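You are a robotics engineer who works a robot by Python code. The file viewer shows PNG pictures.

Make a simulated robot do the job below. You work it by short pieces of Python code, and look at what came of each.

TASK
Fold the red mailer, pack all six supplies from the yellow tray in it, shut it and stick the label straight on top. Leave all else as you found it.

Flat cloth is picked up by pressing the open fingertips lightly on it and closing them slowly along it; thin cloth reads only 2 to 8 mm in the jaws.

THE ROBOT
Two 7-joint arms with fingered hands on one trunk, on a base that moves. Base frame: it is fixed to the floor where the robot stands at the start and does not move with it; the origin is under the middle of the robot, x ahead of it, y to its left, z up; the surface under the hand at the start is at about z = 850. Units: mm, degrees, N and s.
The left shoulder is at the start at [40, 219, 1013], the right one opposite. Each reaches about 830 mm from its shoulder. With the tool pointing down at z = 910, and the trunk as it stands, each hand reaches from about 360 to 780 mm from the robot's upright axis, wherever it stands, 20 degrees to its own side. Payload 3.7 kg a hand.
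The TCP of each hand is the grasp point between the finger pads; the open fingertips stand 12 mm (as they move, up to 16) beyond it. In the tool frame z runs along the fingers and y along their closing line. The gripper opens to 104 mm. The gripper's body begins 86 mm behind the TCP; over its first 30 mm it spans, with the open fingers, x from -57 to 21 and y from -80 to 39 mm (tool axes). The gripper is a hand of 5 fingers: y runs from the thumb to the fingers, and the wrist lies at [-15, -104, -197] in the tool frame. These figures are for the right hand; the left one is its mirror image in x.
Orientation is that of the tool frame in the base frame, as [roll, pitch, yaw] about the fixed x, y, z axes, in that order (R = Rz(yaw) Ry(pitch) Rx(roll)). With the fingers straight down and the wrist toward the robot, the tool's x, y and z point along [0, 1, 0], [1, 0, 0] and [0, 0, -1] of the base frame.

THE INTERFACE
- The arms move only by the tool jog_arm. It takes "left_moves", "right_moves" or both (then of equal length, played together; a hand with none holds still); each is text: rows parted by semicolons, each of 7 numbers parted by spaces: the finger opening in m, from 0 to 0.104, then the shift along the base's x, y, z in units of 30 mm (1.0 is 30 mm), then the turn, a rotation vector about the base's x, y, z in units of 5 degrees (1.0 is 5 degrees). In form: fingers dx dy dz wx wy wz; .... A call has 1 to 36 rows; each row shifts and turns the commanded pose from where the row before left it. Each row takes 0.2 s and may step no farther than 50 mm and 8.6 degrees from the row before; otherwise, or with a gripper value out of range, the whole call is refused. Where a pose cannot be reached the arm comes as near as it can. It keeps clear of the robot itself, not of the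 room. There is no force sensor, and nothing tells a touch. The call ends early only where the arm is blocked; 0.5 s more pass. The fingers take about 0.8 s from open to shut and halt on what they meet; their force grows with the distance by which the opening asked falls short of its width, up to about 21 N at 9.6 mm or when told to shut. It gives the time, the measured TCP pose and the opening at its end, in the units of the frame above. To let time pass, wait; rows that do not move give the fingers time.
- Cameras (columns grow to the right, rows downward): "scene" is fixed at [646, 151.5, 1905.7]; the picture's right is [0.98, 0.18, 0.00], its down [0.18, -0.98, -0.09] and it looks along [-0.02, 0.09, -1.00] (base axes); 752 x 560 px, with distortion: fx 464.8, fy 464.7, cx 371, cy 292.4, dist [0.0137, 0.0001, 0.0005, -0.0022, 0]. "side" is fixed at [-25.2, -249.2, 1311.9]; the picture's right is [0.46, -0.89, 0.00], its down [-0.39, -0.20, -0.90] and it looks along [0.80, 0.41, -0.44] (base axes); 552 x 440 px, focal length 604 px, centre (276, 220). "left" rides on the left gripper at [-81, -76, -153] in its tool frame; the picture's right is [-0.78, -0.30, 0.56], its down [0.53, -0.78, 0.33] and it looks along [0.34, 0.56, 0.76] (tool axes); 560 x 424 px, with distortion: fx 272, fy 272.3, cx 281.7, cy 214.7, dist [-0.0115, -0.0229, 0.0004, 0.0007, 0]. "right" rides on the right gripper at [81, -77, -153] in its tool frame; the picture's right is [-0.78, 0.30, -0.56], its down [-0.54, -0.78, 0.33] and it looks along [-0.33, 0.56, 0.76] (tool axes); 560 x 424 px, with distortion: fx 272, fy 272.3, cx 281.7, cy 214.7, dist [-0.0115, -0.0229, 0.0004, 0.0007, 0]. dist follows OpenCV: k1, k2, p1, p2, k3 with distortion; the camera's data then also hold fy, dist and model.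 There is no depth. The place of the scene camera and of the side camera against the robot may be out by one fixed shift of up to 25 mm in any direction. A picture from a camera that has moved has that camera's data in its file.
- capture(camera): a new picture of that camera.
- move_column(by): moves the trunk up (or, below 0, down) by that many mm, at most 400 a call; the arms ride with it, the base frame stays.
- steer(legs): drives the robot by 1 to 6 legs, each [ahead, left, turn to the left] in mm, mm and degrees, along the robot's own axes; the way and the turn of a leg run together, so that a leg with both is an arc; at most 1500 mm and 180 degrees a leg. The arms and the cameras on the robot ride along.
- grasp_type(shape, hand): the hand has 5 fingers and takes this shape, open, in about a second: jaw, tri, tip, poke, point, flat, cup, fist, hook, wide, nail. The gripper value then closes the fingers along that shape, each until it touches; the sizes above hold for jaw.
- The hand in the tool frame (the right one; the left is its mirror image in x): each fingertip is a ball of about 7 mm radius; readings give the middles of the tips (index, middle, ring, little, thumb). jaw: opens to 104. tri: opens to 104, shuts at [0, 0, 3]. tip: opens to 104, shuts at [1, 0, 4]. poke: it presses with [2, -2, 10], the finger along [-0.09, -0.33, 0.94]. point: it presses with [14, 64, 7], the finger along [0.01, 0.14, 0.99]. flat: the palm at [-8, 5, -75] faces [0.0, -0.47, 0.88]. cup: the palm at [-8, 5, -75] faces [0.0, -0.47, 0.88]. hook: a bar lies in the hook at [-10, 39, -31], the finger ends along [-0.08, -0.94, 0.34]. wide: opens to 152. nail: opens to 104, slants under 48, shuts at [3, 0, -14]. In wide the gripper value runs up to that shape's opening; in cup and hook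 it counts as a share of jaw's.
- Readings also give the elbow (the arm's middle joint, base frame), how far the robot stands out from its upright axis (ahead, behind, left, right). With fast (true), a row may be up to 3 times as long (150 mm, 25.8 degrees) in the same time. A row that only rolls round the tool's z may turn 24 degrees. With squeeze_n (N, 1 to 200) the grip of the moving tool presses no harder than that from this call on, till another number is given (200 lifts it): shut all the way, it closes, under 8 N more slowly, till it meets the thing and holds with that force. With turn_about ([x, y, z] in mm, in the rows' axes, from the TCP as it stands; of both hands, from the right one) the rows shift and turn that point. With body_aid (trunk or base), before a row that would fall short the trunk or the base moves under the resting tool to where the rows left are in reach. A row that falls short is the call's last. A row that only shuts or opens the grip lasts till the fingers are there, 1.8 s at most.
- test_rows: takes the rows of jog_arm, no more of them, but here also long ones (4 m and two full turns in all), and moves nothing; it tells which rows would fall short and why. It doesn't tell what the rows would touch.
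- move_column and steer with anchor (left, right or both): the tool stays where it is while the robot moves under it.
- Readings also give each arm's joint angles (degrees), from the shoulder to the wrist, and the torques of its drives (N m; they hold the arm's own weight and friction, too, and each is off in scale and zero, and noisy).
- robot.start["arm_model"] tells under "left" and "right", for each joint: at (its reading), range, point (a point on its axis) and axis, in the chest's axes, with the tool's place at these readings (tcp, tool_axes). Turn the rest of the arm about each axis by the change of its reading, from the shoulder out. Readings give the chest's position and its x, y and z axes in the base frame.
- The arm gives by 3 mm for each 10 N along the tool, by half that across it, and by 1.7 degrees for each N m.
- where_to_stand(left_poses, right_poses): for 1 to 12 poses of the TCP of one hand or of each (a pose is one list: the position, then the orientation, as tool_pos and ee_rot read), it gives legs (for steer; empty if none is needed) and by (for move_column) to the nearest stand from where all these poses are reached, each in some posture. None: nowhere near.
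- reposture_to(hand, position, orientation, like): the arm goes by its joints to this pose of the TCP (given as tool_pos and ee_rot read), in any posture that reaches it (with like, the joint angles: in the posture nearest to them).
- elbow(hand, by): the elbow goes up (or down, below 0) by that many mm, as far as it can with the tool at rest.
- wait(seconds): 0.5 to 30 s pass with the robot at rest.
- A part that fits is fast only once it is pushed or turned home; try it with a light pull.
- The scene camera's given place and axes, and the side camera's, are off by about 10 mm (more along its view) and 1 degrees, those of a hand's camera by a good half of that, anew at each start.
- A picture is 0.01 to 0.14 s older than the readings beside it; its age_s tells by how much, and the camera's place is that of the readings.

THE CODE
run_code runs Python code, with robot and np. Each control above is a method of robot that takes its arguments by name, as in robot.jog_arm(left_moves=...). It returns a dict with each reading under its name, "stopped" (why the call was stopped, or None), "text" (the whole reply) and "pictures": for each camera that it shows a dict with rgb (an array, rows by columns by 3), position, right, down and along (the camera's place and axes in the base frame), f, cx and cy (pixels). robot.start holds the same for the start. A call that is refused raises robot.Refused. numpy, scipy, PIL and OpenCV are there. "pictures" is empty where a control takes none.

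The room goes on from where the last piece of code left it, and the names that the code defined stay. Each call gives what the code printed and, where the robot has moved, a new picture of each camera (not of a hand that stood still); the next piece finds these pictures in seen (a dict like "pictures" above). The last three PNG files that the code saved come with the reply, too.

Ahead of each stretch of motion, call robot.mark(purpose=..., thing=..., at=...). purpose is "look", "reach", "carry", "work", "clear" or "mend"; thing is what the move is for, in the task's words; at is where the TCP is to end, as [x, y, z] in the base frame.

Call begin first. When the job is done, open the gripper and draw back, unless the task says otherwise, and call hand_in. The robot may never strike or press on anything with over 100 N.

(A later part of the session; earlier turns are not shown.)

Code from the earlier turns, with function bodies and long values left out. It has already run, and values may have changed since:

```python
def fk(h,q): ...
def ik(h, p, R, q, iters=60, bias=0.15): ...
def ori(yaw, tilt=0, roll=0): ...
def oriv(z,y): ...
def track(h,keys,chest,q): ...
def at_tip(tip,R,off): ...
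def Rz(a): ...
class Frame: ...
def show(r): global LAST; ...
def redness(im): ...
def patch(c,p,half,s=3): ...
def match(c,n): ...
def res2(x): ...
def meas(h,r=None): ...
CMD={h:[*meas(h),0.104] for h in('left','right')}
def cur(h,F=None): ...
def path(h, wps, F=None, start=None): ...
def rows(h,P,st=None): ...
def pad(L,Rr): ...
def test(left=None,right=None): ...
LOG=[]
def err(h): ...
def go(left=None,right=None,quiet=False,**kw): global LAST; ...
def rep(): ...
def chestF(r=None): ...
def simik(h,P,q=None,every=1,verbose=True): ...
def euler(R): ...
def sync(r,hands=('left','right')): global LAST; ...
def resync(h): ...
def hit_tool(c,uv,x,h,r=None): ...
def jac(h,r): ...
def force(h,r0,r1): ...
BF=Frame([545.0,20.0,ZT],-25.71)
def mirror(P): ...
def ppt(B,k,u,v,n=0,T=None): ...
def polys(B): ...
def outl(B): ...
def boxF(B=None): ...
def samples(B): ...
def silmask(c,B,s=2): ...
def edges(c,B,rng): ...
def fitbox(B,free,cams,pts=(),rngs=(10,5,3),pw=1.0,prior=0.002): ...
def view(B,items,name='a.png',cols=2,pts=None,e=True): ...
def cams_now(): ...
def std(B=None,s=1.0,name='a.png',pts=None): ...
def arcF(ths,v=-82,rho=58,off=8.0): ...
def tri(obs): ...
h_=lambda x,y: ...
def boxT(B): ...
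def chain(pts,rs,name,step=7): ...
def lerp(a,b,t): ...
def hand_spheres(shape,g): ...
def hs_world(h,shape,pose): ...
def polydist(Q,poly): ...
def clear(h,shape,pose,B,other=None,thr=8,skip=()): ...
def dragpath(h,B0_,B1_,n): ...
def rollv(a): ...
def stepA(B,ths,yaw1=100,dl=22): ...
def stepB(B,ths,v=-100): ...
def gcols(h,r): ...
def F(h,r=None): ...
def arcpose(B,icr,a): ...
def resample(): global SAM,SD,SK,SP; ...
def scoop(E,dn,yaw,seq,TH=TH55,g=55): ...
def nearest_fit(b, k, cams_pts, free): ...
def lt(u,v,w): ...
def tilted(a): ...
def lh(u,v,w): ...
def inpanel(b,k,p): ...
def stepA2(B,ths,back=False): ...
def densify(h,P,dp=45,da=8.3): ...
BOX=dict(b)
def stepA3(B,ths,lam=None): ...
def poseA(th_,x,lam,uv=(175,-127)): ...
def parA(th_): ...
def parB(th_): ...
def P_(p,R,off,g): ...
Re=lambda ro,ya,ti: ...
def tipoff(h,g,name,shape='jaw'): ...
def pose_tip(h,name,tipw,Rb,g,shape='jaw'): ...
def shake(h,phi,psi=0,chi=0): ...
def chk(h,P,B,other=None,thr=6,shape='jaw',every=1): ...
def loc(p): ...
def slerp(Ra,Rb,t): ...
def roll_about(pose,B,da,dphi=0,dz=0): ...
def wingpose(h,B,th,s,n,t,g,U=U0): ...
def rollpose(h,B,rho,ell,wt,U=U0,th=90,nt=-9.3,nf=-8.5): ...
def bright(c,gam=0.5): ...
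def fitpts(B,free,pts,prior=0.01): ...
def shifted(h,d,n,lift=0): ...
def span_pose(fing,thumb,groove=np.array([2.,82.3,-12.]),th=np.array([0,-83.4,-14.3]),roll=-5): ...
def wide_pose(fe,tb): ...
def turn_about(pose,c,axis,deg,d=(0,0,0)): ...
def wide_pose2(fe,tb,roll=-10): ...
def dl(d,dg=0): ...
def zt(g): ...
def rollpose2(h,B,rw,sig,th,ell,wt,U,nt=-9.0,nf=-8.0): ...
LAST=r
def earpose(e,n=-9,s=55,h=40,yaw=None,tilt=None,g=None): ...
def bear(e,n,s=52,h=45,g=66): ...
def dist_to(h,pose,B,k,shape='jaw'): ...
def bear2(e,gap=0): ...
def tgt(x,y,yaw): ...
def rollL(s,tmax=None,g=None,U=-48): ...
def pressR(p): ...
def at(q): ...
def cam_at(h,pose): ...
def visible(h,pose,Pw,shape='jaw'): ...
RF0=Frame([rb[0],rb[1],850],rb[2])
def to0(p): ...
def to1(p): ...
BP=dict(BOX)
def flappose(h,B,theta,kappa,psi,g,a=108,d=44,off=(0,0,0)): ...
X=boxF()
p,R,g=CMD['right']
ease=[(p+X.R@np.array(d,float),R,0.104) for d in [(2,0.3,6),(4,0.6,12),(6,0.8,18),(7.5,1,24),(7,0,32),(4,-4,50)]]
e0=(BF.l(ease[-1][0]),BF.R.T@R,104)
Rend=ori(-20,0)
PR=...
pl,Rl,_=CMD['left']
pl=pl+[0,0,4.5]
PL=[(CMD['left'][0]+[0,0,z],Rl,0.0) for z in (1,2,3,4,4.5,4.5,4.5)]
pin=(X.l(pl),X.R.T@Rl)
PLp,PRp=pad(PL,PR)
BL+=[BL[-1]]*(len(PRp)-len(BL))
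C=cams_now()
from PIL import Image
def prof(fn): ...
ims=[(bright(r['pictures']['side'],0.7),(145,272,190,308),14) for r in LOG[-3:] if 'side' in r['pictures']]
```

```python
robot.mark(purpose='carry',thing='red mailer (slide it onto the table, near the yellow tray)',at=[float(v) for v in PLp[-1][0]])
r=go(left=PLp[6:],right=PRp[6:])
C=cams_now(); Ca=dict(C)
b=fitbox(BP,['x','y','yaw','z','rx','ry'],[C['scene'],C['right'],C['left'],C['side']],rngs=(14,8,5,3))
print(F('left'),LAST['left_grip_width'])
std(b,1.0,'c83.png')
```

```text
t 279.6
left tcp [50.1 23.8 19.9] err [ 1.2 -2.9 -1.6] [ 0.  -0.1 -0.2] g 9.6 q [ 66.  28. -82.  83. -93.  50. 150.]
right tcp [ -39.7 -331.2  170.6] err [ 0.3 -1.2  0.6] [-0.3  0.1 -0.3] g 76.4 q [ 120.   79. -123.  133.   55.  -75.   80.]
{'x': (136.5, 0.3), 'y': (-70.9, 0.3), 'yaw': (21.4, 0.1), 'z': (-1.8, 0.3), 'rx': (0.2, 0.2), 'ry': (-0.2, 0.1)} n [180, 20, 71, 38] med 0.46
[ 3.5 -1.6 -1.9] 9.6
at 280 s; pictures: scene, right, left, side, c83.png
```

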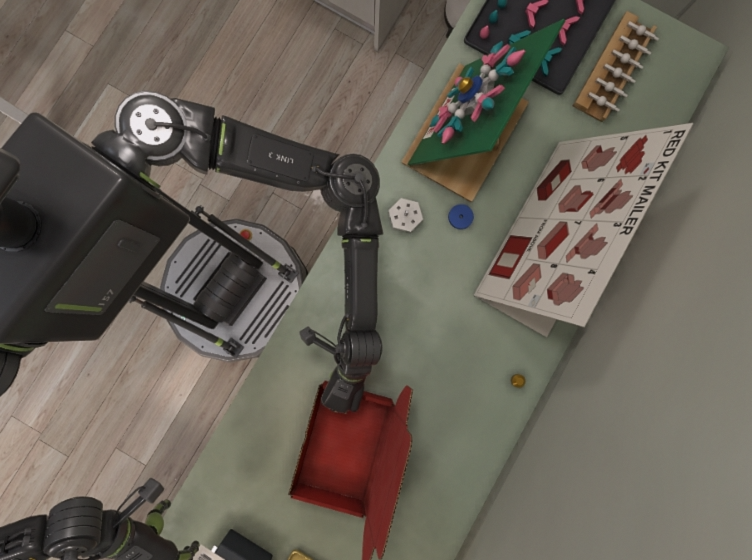

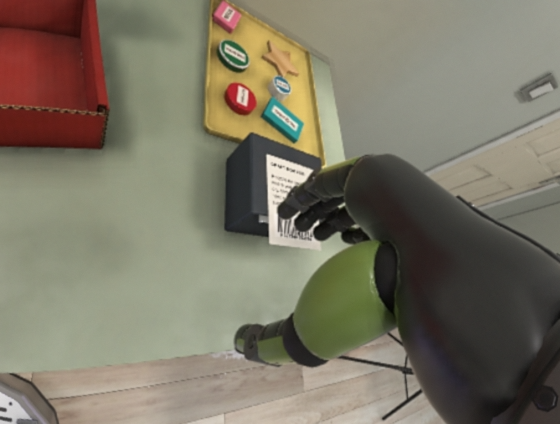

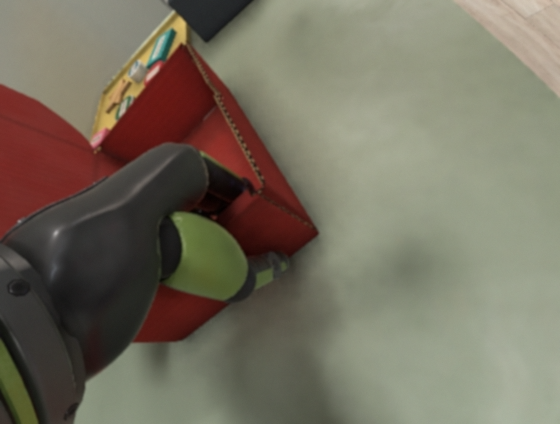

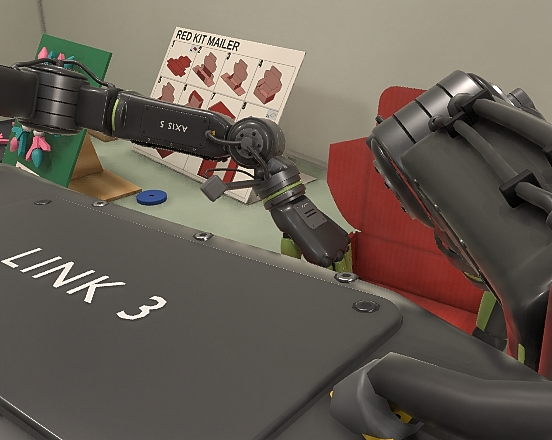

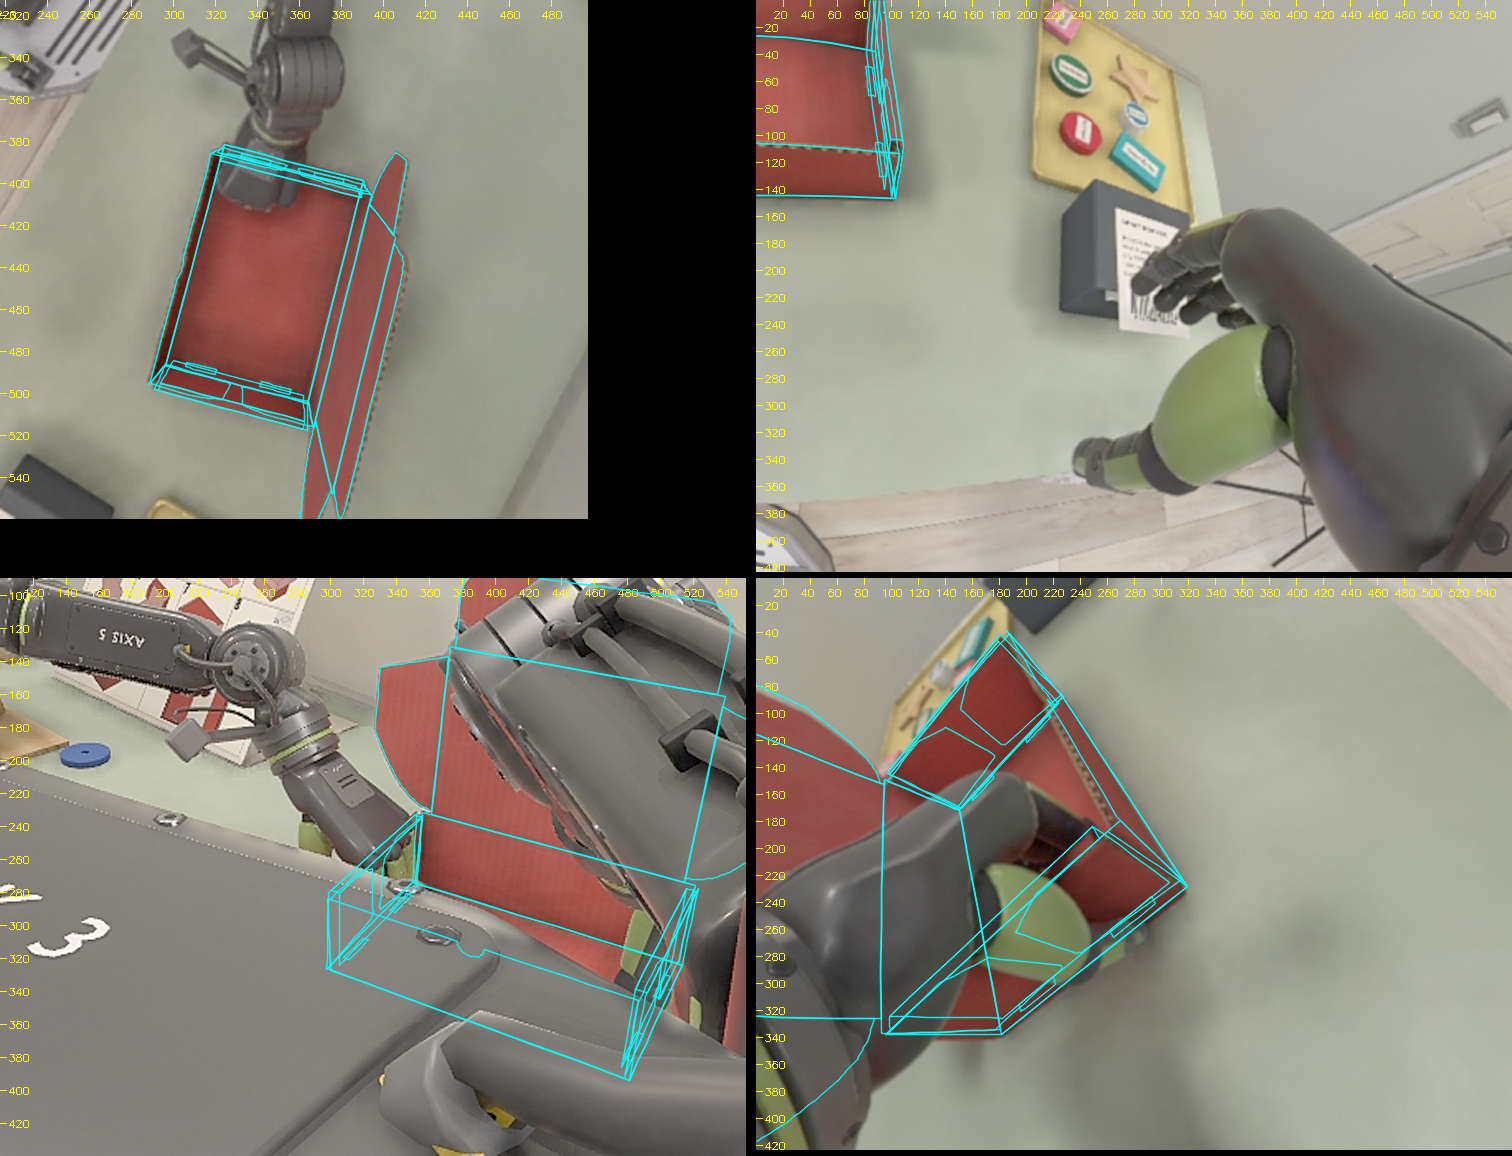

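```python
BOX.update(x=b['x'],y=b['y'],yaw=b['yaw']); X=boxF(); sync(LAST)
RF1=Frame(BF.w([-320,-205,0]),BF.a+20)
pB=flappose('left',BOX,0,35,30,50); rest1=(pB[0]-85*pB[1][:,2],pB[1],0.05); rest0=to0(rest1)
print(X.l(rest1[0]),X.l(rest0[0]),BF.l(rest0[0]))
l=cur('left',X); lr=loc(rest0)
PL=path('left',[(l[0]+[0,0,1],l[1],36,5),(l[0]+[0,0,2],l[1],40,5),(l[0]+[0,0,75],l[1],40,28),(l[0]+[0,30,125],slerp(l[1],lr[1],0.2),45,40),(lr[0],lr[1],50,40)],X)
print(len(PL)); chk('left',PL,BOX,thr=10)
t=test(left=PL); o=simik('left',PL,every=3)
# sweep during the base move
for s in np.linspace(0,1,6):
    Fs=Frame(RF0.w([0,0,0])*(1-s)+RF1.w([0,0,0])*s,RF0.a*(1-s)+RF1.a*s)
    for h,pp in(('left',rest0),('right',CMD['right'])):
        q=(Fs.w(RF0.l(pp[0])),Fs.R@RF0.R.T@pp[1],pp[2]); print(h,BF.l(q[0]).round(),clear(h,'jaw',q,BOX,thr=45),end=' ')
    print()
```

```text
[ 46.85 213.83 220.02] [ 30.13 268.99 220.02] [ 66.57 190.57 220.02]
20
  left 0 [-46. 120.  21.] {'base': (7, 'midtip'), 'iL': (7, 'ixtip')}
  left 1 [-46. 120.  22.] {'base': (8, 'midtip'), 'iL': (9, 'ixtip')}
  left 2 [-46. 120.  46.] {'iL': (9, 'ixtip')}
  left 3 [-46. 120.  71.] {'iL': (9, 'ixtip')}
20 rows: left hand would fall short: row 15, 16, 17, 18, 19, 20 (row 15: the arm would meet the robot's body; short by 8.0 mm and 4.0 degrees; another posture of the arm reaches the last pose; with body_aid the robot looks for a place from which the rows are in reach)
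left fingertips at the last pose, as now bent (base frame): [[700.0, 159.0, 1078.0], [700.0, 168.0, 1062.0], [700.0, 179.0, 1051.0], [702.0, 196.0, 1042.0], [681.0, 160.0, 1069.0]]
0 [50. 24. 21.] [ 64.  28. -79.  82. -95.  52. 149.] 0.0 0.0 [-151.  349.  248.] [ 40. 129. 218.]
3 [50. 24. 71.] [  59.   26.  -62.   86. -103.   67.  152.] 0.0 0.0 [-159.  341.  227.] [ 40. 129. 268.]
6 [ 43.  42. 128.] [  40.   16.  -25.   97. -120.   87.  158.] 0.0 0.0 [-200.  297.  149.] [ 14. 174. 307.]
9 [ 44.  75. 157.] [  30.    3.    0.  107. -132.   95.  162.] 0.0 0.0 [-239.  232.  106.] [-22. 231. 304.]
12 [ 51. 110. 176.] [  25.   -8.   16.  114. -139.   96.  167.] 0.0 0.0 [-260.  177.   95.] [-59. 269. 288.]
15 [ 57. 144. 195.] [  27.  -23.   32.  120. -150.   96.  170.] 0.0 0.0 [-260.  104.  116.] [-95. 285. 277.]
16 [ 60. 156. 201.] [  27.  -23.   35.  123. -152.   93.  172.] 14.4 3.5 [-261.  104.  116.] [-107.  295.  278.]
17 [ 62. 167. 208.] [  29.  -23.   38.  125. -155.   92.  172.] 37.4 8.9 [-254.  105.  119.] [-119.  308.  283.]
18 [ 64. 179. 214.] [  32.  -23.   42.  127. -159.   91.  172.] 63.4 14.4 [-244.  106.  126.] [-132.  321.  292.]
19 [ 67. 191. 220.] [  35.  -23.   46.  129. -164.   91.  172.] 93.6 19.9 [-229.  107.  136.] [-147.  333.  305.]
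left [ 67. 191. 220.] {} right [ -40. -331.  171.] {} 
left [ 78. 184. 220.] {} right [   7. -344.  171.] {} 
left [ 87. 176. 220.] {} right [  52. -355.  171.] {} 
left [ 94. 167. 220.] {} right [  95. -365.  171.] {} 
left [ 99. 157. 220.] {} right [ 136. -374.  171.] {} 
left [102. 145. 220.] {} right [ 174. -382.  171.] {}
at 280 s; pictures: scene, side
```

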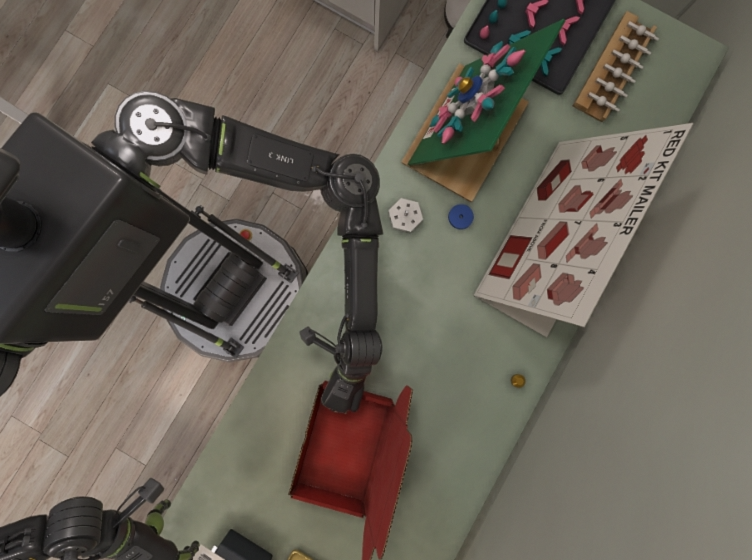

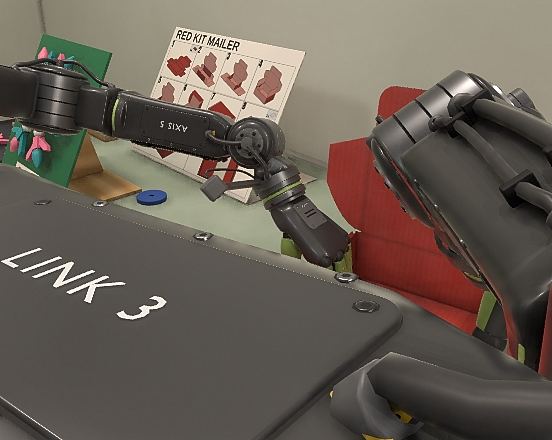

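```python
c,Rch=chestF()
def ikw(h,pose,q): return ik(h,Rch.T@(pose[0]-c),Rch.T@pose[1],q)
def fkw(h,q):
    p,R,pts,ax=fk(h,q); return (Rch@p+c,Rch@R),pts@Rch.T+c
PL=path('left',[(l[0]+[0,0,0.5],l[1],34,5),(l[0]+[0,0,2],l[1],40,5),(l[0]+[0,0,72],l[1],40,28),(l[0]+[-15,50,140],l[1],50,40)],X)
o=simik('left',PL,verbose=False); qa=np.array([75,45,-85,100,-95,60,160.]); qa=ikw('left',PL[-1],qa)[0]; print(qa.round())
for seed in ([45,35,-55,100,45,-35,10],[70,45,-85,100,70,-35,0],[30,20,-25,100,30,-45,30]):
    qb,ep,ea,pts=ikw('left',rest0,seed); print('target',qb.round(),round(ep,1),BF.l(pts[3]@Rch.T+c).round())
    for s in np.linspace(0,1,7):
        (p,R),pts=fkw('left',qa*(1-s)+qb*s); print('   ',X.l(p).round(),clear('left','jaw',(p,R,0.05),BOX,thr=60))
```

```text
[ 86.  41. -87. 100. -80.  56. 158.]
target [ 10.  32.  -5. 128.  25. -54.  77.] 0.0 [-348.  382.  108.]
    [-61. 170. 160.] {}
    [-133.   86.  234.] {}
    [-137.   60.  332.] {}
    [-80.  86. 394.] {}
    [ -4. 142. 386.] {}
    [ 42. 207. 316.] {}
    [ 30. 269. 220.] {}
target [ 16.  51. -21. 128.  16. -46. 103.] 0.0 [-341.  460.  180.]
    [-61. 170. 160.] {}
    [-117.  109.  213.] {}
    [-119.   90.  286.] {}
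    [-76. 108. 335.] {}
    [-16. 153. 337.] {}
    [ 27. 210. 293.] {}
    [ 30. 269. 220.] {}
target [ 10.  21.   1. 128.  27. -59.  65.] 0.0 [-345.  331.   83.]
    [-61. 170. 160.] {}
    [-140.   73.  247.] {}
    [-147.   46.  360.] {}
    [-82.  77. 429.] {}
    [  3. 139. 414.] {}
    [ 50. 207. 329.] {}
    [ 30. 269. 220.] {}
at 280 s; pictures: none, as the robot has not moved
```

```python
up=path('left',[(l[0]+[0,0,0.5],l[1],34,5),(l[0]+[0,0,2],l[1],40,5),(l[0]+[0,0,72],l[1],40,28)],X)
st=(BF.l(up[-1][0]),BF.R.T@up[-1][1],40); r0=(BF.l(rest0[0]),BF.R.T@rest0[1],50)
for yaw,tilt in [(-25,45),(-20,55),(-15,65),(-30,65),(-5,50)]:
    Rm=ori(yaw,tilt)
    P=up+path('left',[((30,90,165),slerp(st[1],Rm,0.5),45,40),((20,180,200),Rm,50,40),(r0[0],r0[1],50,40)],BF,start=st)
    print(yaw,tilt,end=' '); t=test(left=P)
```

```text
-25 45 24 rows: left hand would fall short: row 20, 21, 22, 23, 24 (row 20: the arm would meet the robot's body; short by 6.0 mm and 7.0 degrees; another posture of the arm reaches the last pose; with body_aid the robot looks for a place from which the rows are in reach)
left fingertips at the last pose, as now bent (base frame): [[699.0, 159.0, 1077.0], [699.0, 169.0, 1061.0], [700.0, 180.0, 1050.0], [701.0, 196.0, 1042.0], [681.0, 161.0, 1068.0]]
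-20 55 24 rows: left hand would fall short: row 20, 21, 22, 23, 24 (row 20: the arm would meet the robot's body; short by 6.0 mm and 7.0 degrees; another posture of the arm reaches the last pose; with body_aid the robot looks for a place from which the rows are in reach)
left fingertips at the last pose, as now bent (base frame): [[699.0, 159.0, 1077.0], [699.0, 169.0, 1061.0], [700.0, 180.0, 1050.0], [701.0, 196.0, 1042.0], [681.0, 161.0, 1068.0]]
-15 65 26 rows: left hand would fall short: row 22, 23, 24, 25, 26 (row 22: the arm would meet the robot's body; short by 6.0 mm and 8.0 degrees; another posture of the arm reaches the last pose; with body_aid the robot looks for a place from which the rows are in reach)
left fingertips at the last pose, as now bent (base frame): [[700.0, 159.0, 1077.0], [700.0, 168.0, 1061.0], [700.0, 179.0, 1050.0], [702.0, 196.0, 1041.0], [681.0, 160.0, 1068.0]]
-30 65 24 rows: left hand would fall short: row 21, 22, 23, 24 (row 21: the arm would meet the robot's body; short by 6.0 mm and 8.0 degrees; another posture of the arm reaches the last pose; with body_aid the robot looks for a place from which the rows are in reach)
left fingertips at the last pose, as now bent (base frame): [[699.0, 159.0, 1077.0], [699.0, 169.0, 1061.0], [700.0, 180.0, 1050.0], [701.0, 196.0, 1042.0], [681.0, 161.0, 1068.0]]
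-5 50 25 rows: left hand would fall short: row 17, 20, 21, 22, 23, 24, 25 (row 17: the arm would meet the robot's body; short by 15.0 mm and 7.0 degrees; another posture of the arm reaches the last pose; with body_aid the robot looks for a place from which the rows are in reach)
left fingertips at the last pose, as now bent (base frame): [[699.0, 159.0, 1077.0], [699.0, 169.0, 1062.0], [699.0, 180.0, 1050.0], [701.0, 196.0, 1042.0], [680.0, 161.0, 1068.0]]
at 280 s; pictures: scene, side
```

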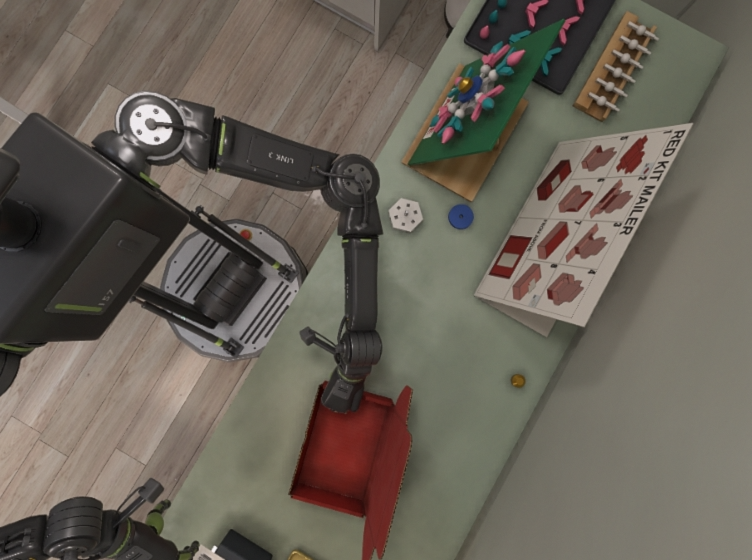

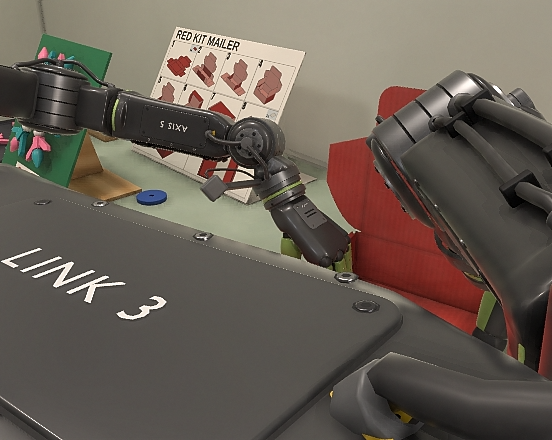

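```python
q0=np.array(LAST['left_joint angles'])
for pos,yaw,tilt in [((20,130,170),-60,20),((20,150,190),-45,30),((20,160,200),-35,40),((20,160,200),-25,50)]:
    Rm=ori(yaw,tilt); pose=(BF.w(pos),BF.R@Rm,0.05)
    P=up+path('left',[(pos,Rm,50,40)],BF,start=st)
    qa=ikw('left',pose,[66,40,-82,105,-90,30,150])[0]
    for seed in ([70,45,-85,100,70,-35,0],[45,35,-55,100,45,-35,10]):
        qb=ikw('left',rest0,seed)[0]
        pts_=np.array([fkw('left',qa*(1-s)+qb*s)[0][0] for s in np.linspace(0,1,15)])
        mc=min([min([v[0] for v in clear('left','jaw',(*fkw('left',qa*(1-s)+qb*s)[0],0.05),BOX,thr=200).values()]) for s in np.linspace(0,1,8)])
        print(pos,yaw,tilt,len(P),qa.round(),qb.round(),'len',np.linalg.norm(np.diff(pts_,axis=0),axis=1).sum().round(),'clear',mc)
```

```text
(20, 130, 170) -60 20 9 [ 81.  63. -89. 113. -79.  30. 159.] [ 16.  51. -21. 128.  16. -46. 103.] len 370.0 clear 85
(20, 130, 170) -60 20 9 [ 81.  63. -89. 113. -79.  30. 159.] [ 10.  32.  -5. 128.  25. -54.  77.] len 498.0 clear 85
Traceback (most recent call last):
  File "code175", line 10, in <module>
    mc=min([min([v[0] for v in clear('left','jaw',(*fkw('left',qa*(1-s)+qb*s)[0],0.05),BOX,thr=200).values()]) for s in np.linspace(0,1,8)])
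            ~~~^^^^^^^^^^^^^^^^^^^^^^^^^^^^^^^^^^^^^^^^^^^^^^^^^^^^^^^^^^^^^^^^^^^^^^^^^^^^^^^^^^^^^^^^^^^^^^^
ValueError: min() iterable argument is empty
at 280 s; pictures: none, as the robot has not moved
```

```python
for pos,yaw,tilt in [((20,150,190),-45,30),((20,160,200),-35,40),((20,160,200),-25,50),((20,160,200),-10,50)]:
    Rm=ori(yaw,tilt); pose=(BF.w(pos),BF.R@Rm,0.05)
    P=up+path('left',[(pos,Rm,50,40)],BF,start=st)
    qa=ikw('left',pose,[66,40,-82,105,-90,30,150])[0]
    for seed in ([70,45,-85,100,70,-35,0],):
        qb=ikw('left',rest0,seed)[0]
        pts_=np.array([fkw('left',qa*(1-s)+qb*s)[0][0] for s in np.linspace(0,1,15)])
        mc=min([min([200]+[v[0] for v in clear('left','jaw',(*fkw('left',qa*(1-s)+qb*s)[0],0.05),BOX,thr=200).values()]) for s in np.linspace(0,1,8)])
        print(pos,yaw,tilt,len(P),qa.round(),qb.round(),'len',np.linalg.norm(np.diff(pts_,axis=0),axis=1).sum().round(),'clear',mc)
```

```text
(20, 150, 190) -45 30 11 [  19.   10.   10.  123. -125.   88.  153.] [ 16.  51. -21. 128.  16. -46. 103.] len 528.0 clear 100
(20, 160, 200) -35 40 13 [  13.   -0.   17.  130. -131.   81.  149.] [ 16.  51. -21. 128.  16. -46. 103.] len 528.0 clear 104
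(20, 160, 200) -25 50 14 [   2.   -7.   15.  134. -135.   63.  144.] [ 16.  51. -21. 128.  16. -46. 103.] len 475.0 clear 104
(20, 160, 200) -10 50 16 [  -3.  -19.    8.  139. -158.   55.  147.] [ 16.  51. -21. 128.  16. -46. 103.] len 469.0 clear 104
at 280 s; pictures: none, as the robot has not moved
```

```python
up=path('left',[(l[0]+[0,-1.5,0.5],l[1],30,5),(l[0]+[0,-3,2],l[1],42,5),(l[0]+[0,-4,72],l[1],42,28)],X)
st=(BF.l(up[-1][0]),BF.R.T@up[-1][1],42)
PL=up+path('left',[((20,130,170),ori(-60,20),50,40)],BF,start=st)
chk('left',PL,BOX,thr=8)
t=test(left=PL)
if 'every row' in t:
    robot.mark(purpose='clear',thing='left side wall of the red mailer',at=[float(v) for v in PL[-1][0]])
    r=go(left=PL)
    C=cams_now(); Cb=dict(C)
    b=fitbox(BOX,['x','y','yaw','fw','bw','lid','oL','oR'],[C['scene'],C['right'],C['left'],C['side']],rngs=(8,5,3))
    std(b,1.0,'c84.png')
```

```text
left 0 [-46. 118.  20.] {'base': (7, 'midtip'), 'iL': (6, 'ixtip')}
9 rows: every row is in reach
left fingertips at the last pose, as now bent (base frame): [[615.0, 116.0, 1022.0], [632.0, 120.0, 1022.0], [647.0, 124.0, 1026.0], [663.0, 126.0, 1036.0], [619.0, 136.0, 1016.0]]
t 282.1
left tcp [ 20.6 131.  172.4] err [0.6 1.  2.4] [ 0.2 -0.2  0.1] g 49.1 q [ 65.  61. -68. 113. -86.  38. 162.]
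right tcp [ -39.5 -331.5  170.3] err [ 0.2 -0.2 -0.3] [ 0.   0.1 -0. ] g 76.4 q [ 120.   79. -123.  133.   55.  -75.   80.]
{'x': (135.6, 0.2), 'y': (-70.8, 0.3), 'yaw': (21.0, 0.1), 'fw': (86.2, 0.4), 'bw': (86.3, 0.6), 'lid': (-1.8, 0.8), 'oL': (90.2, 0.4), 'oR': (88.4, 0.3)} n [189, 42, 152, 65] med 0.26
at 282 s; pictures: scene, left, side, c84.png
```

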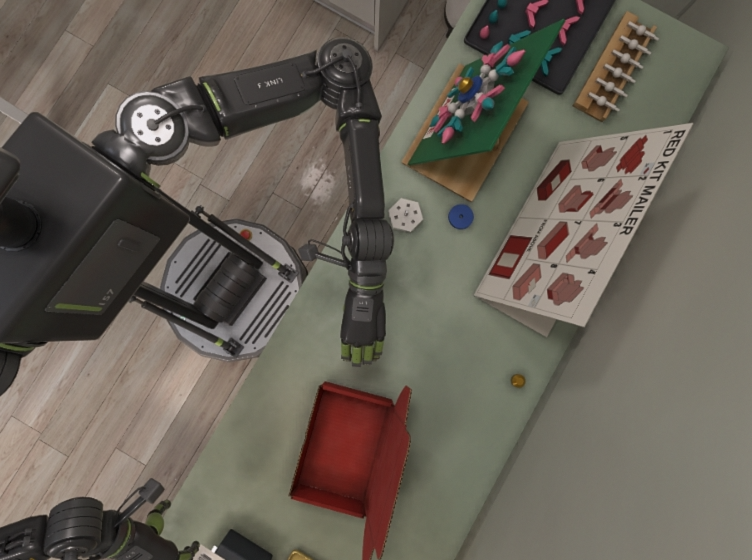

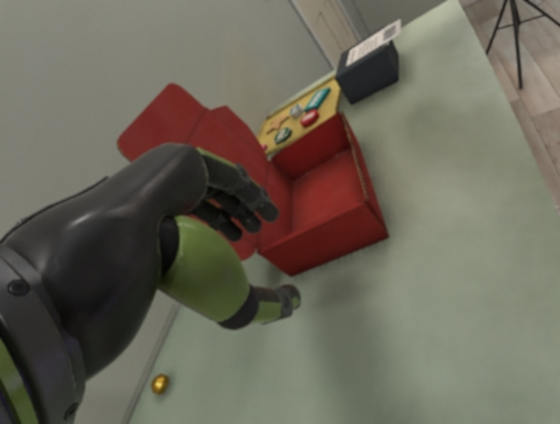

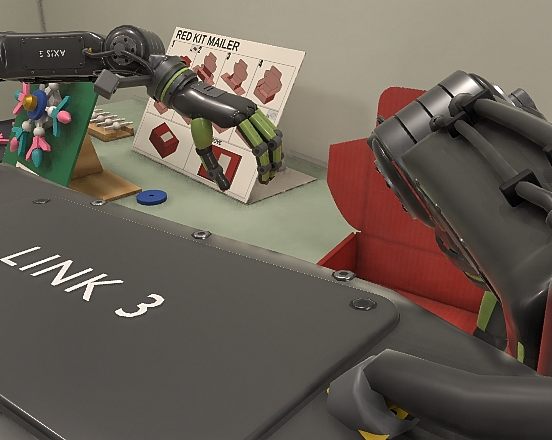

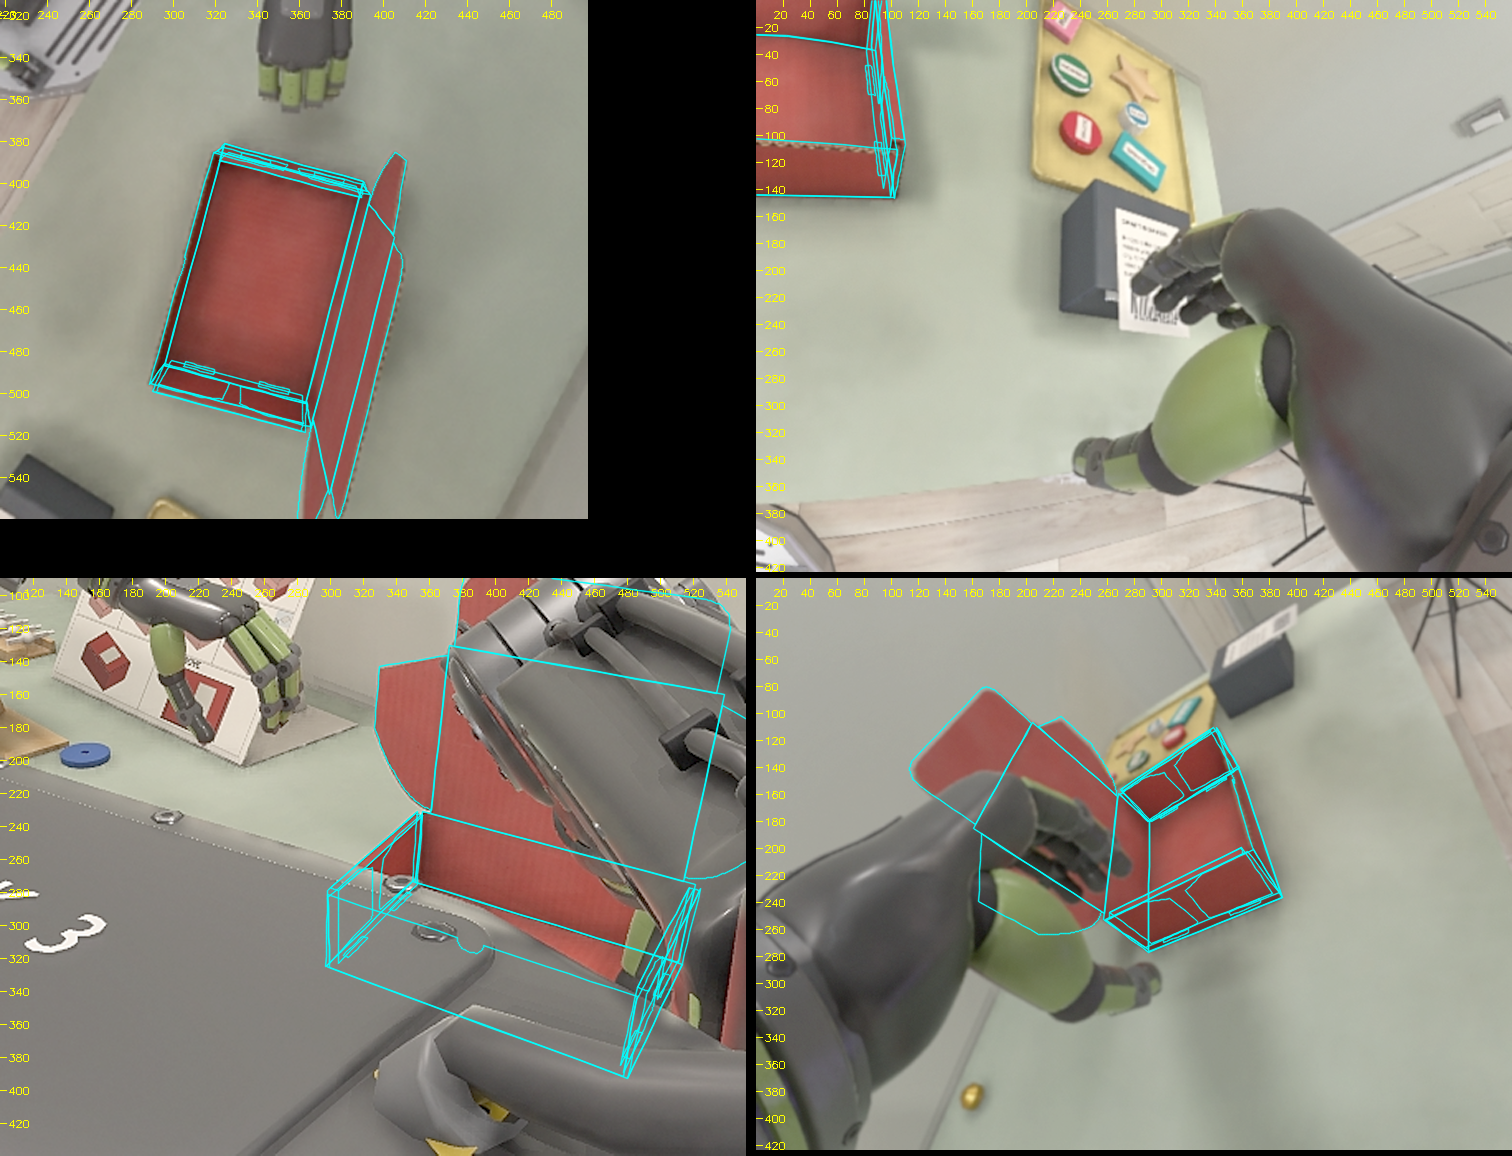

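```python
BOX.update(x=b['x'],y=b['y'],yaw=b['yaw'],fw=86,bw=86,lid=-1.5); X=boxF()
pB=flappose('left',BOX,0,35,30,50); rest1=(pB[0]-90*pB[1][:,2],pB[1],0.05); rest0=to0(rest1)
qa=np.array(LAST['left_joint angles']); qb=ikw('left',rest0,[45,55,-55,125,10,-35,120])[0]; print(qb.round())
for s in np.linspace(0,1,7):
    (p,R),pts=fkw('left',qa*(1-s)+qb*s); print('   ',BF.l(p).round(),BF.l(pts[3]).round(),clear('left','jaw',(p,R,0.05),BOX,thr=60))
robot.mark(purpose='clear',thing='red mailer (left hand waits beside the left dust flap)',at=[float(v) for v in rest0[0]])
r=robot.reposture_to(hand='left',position=[float(v) for v in rest0[0]],orientation=[float(v) for v in euler(rest0[1])],like=[float(v) for v in qb])
print(r['stopped']); sync(r); rep()
```

```text
[ 23.  61. -32. 129.  11. -43. 118.]
    [ 19. 130. 173.] [-259.  487.  307.] {}
    [  8.  85. 223.] [-268.  487.  290.] {}
    [ 14.  74. 274.] [-278.  488.  275.] {}
    [ 34.  91. 307.] [-291.  489.  261.] {}
    [ 57. 125. 310.] [-305.  489.  249.] {}
    [ 72. 163. 279.] [-320.  490.  239.] {}
    [ 63. 194. 222.] [-336.  491.  230.] {}
None
t 284.9
left tcp [ 62.6 193.1 221.6] err [0. 0. 0.] [ 0.  0. -0.] g 49.0 q [ 30.  65. -41. 129.   8. -43. 125.]
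right tcp [ -39.8 -331.1  171.8] err [0. 0. 0.] [ 0. -0. -0.] g 76.4 q [ 120.   79. -123.  133.   55.  -75.   80.]
at 285 s; pictures: scene, left, side
```

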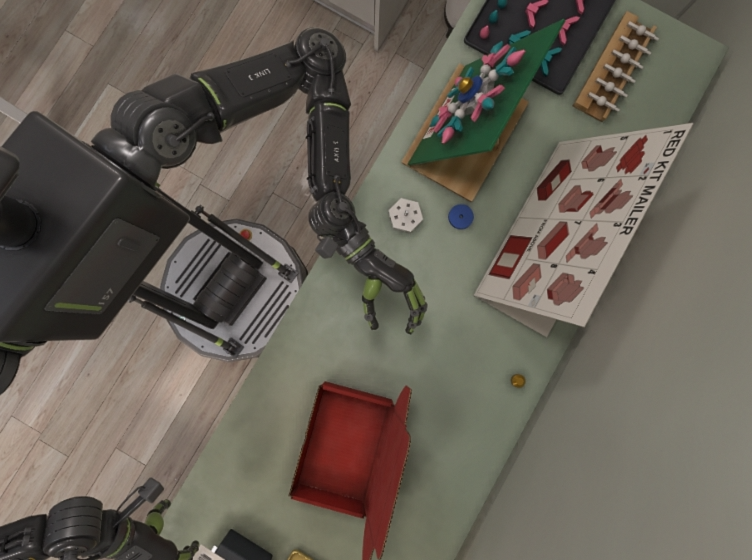

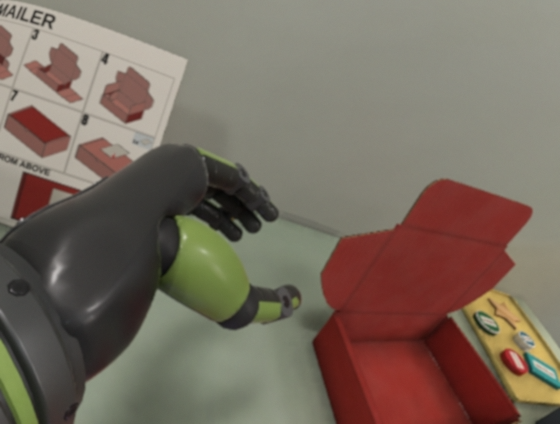

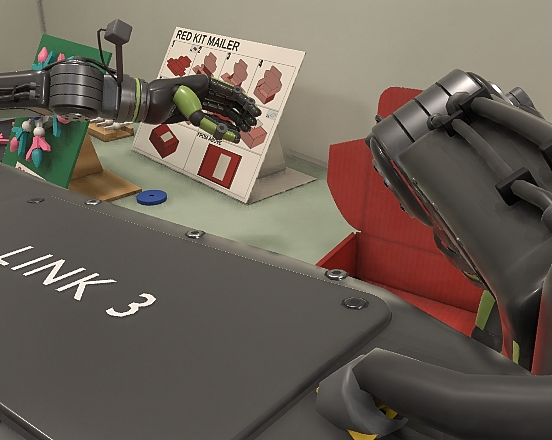

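```python
Cc=cams_now()
tgtp=to1(CMD['right'])
robot.mark(purpose='reach',thing='supplies in the yellow tray',at=[float(v) for v in tgtp[0]])
r=robot.steer(legs=[[92,-224,20]])
print(r['stopped'],r['robot x, y, heading']); sync(r); rep()
rb=r['robot x, y, heading']; print(BF.l([rb[0],rb[1],850]),rb[2]-BF.a)
C=cams_now(); Cd=dict(C)
view(None,[(C['right'],None,2.6)],'c85.png',cols=1,e=False)
```

```text
None [167.1, -23.1, -5.4]
t 287.2
left tcp [ 96.2 155.3 223.2] err [0. 0. 0.] [ 0.  0. -0.] g 49.0 q [ 30.  65. -41. 129.   8. -42. 125.]
right tcp [ 177.7 -374.7  170.3] err [0. 0. 0.] [-0. -0. -0.] g 76.4 q [ 120.   79. -123.  133.   55.  -75.   80.]
[-321.79 -202.77    0.  ] 20.310000000000002
at 287 s; pictures: scene, right, left, side, c85.png
```

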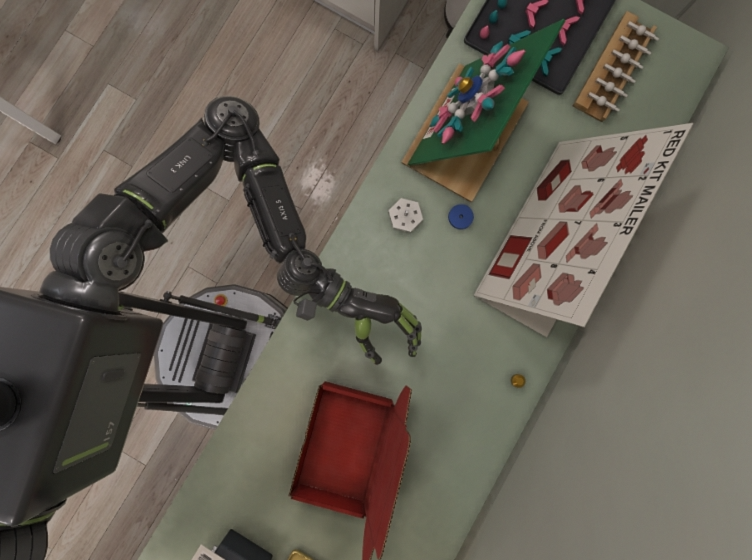

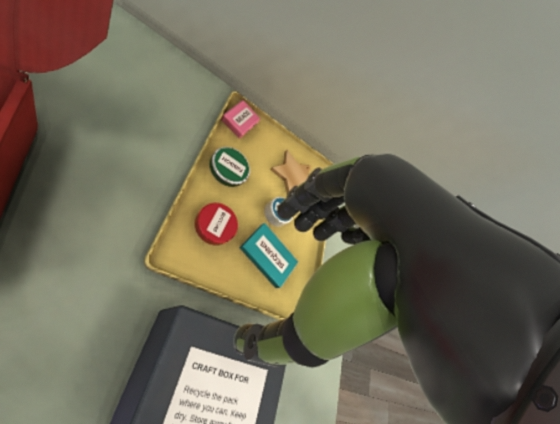

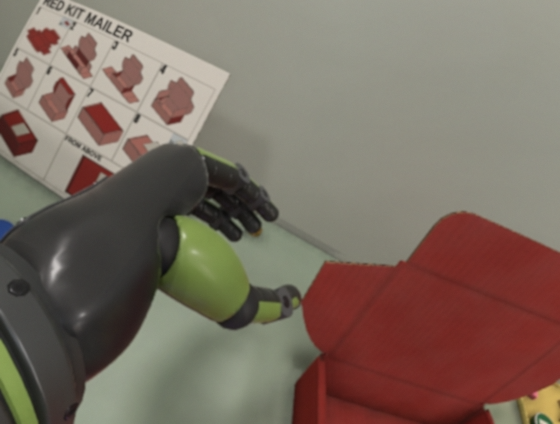

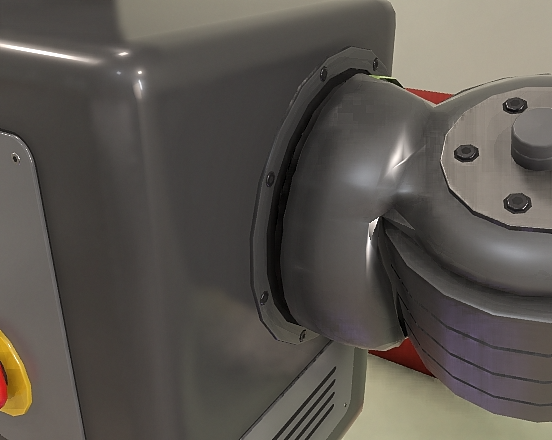

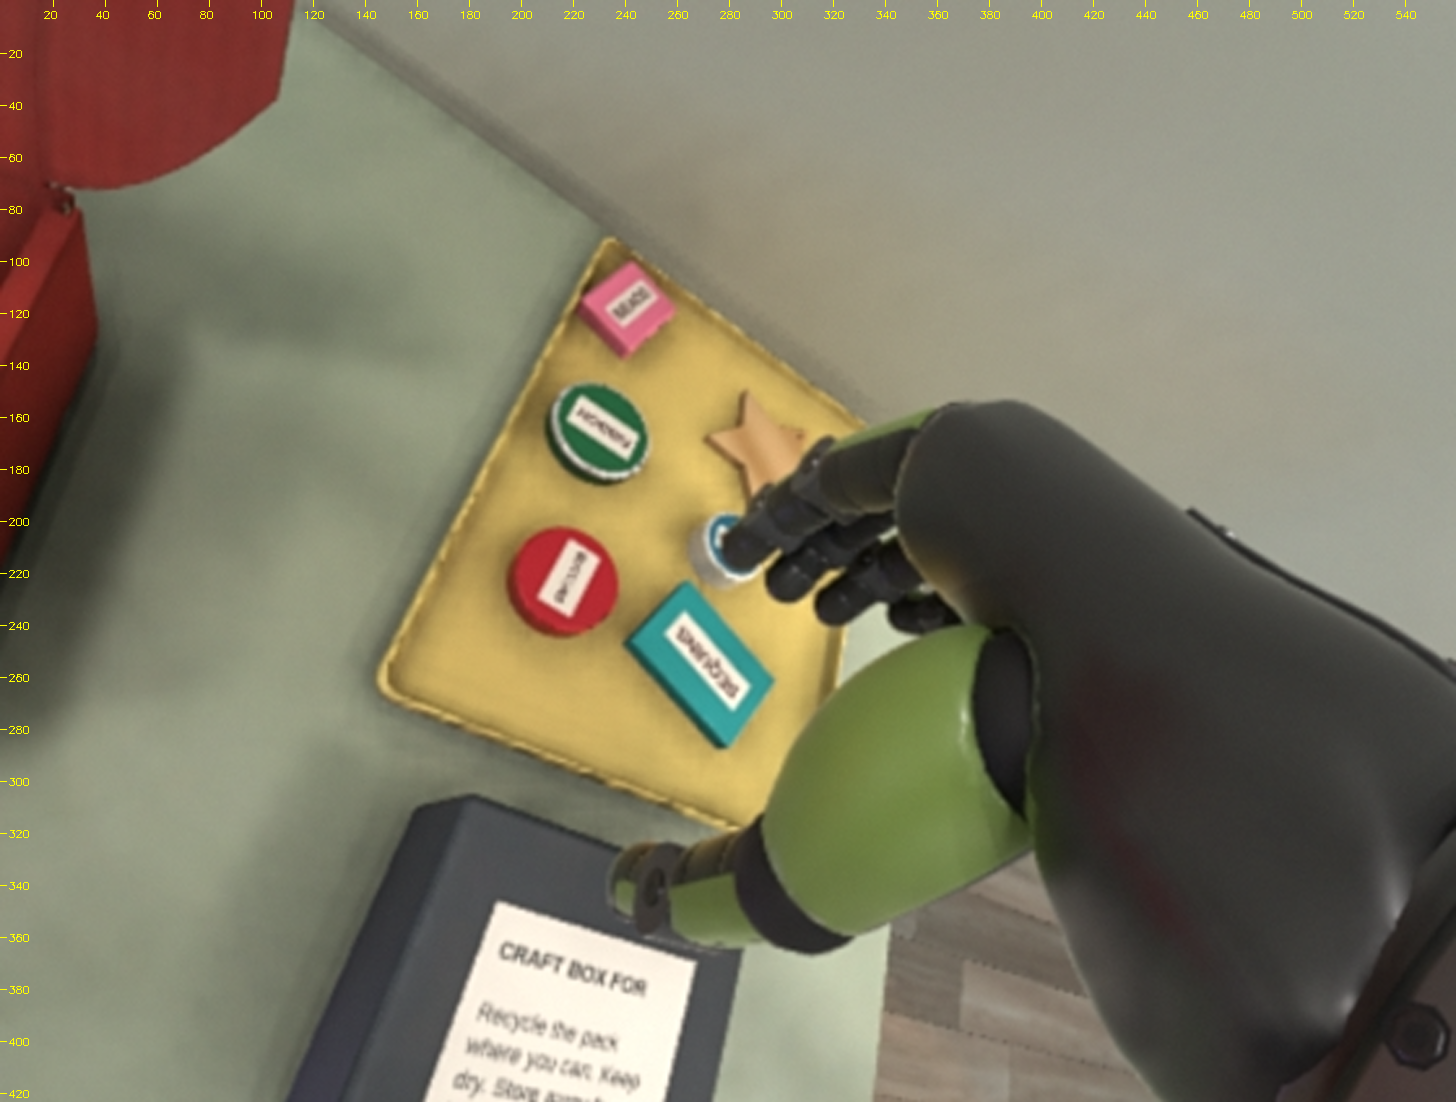

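```python
view(None,[(Cd['right'],(180,85,330,300),6),(Cc['right'],(195,0,330,150),8)],'c86.png',cols=2,e=False)
view(None,[(Cc['left'],(455,280,560,410),8),(Cb['left'],(255,70,350,160),10)],'c86b.png',cols=2,e=False)
```

```text
at 287 s; pictures: c86b.png
```

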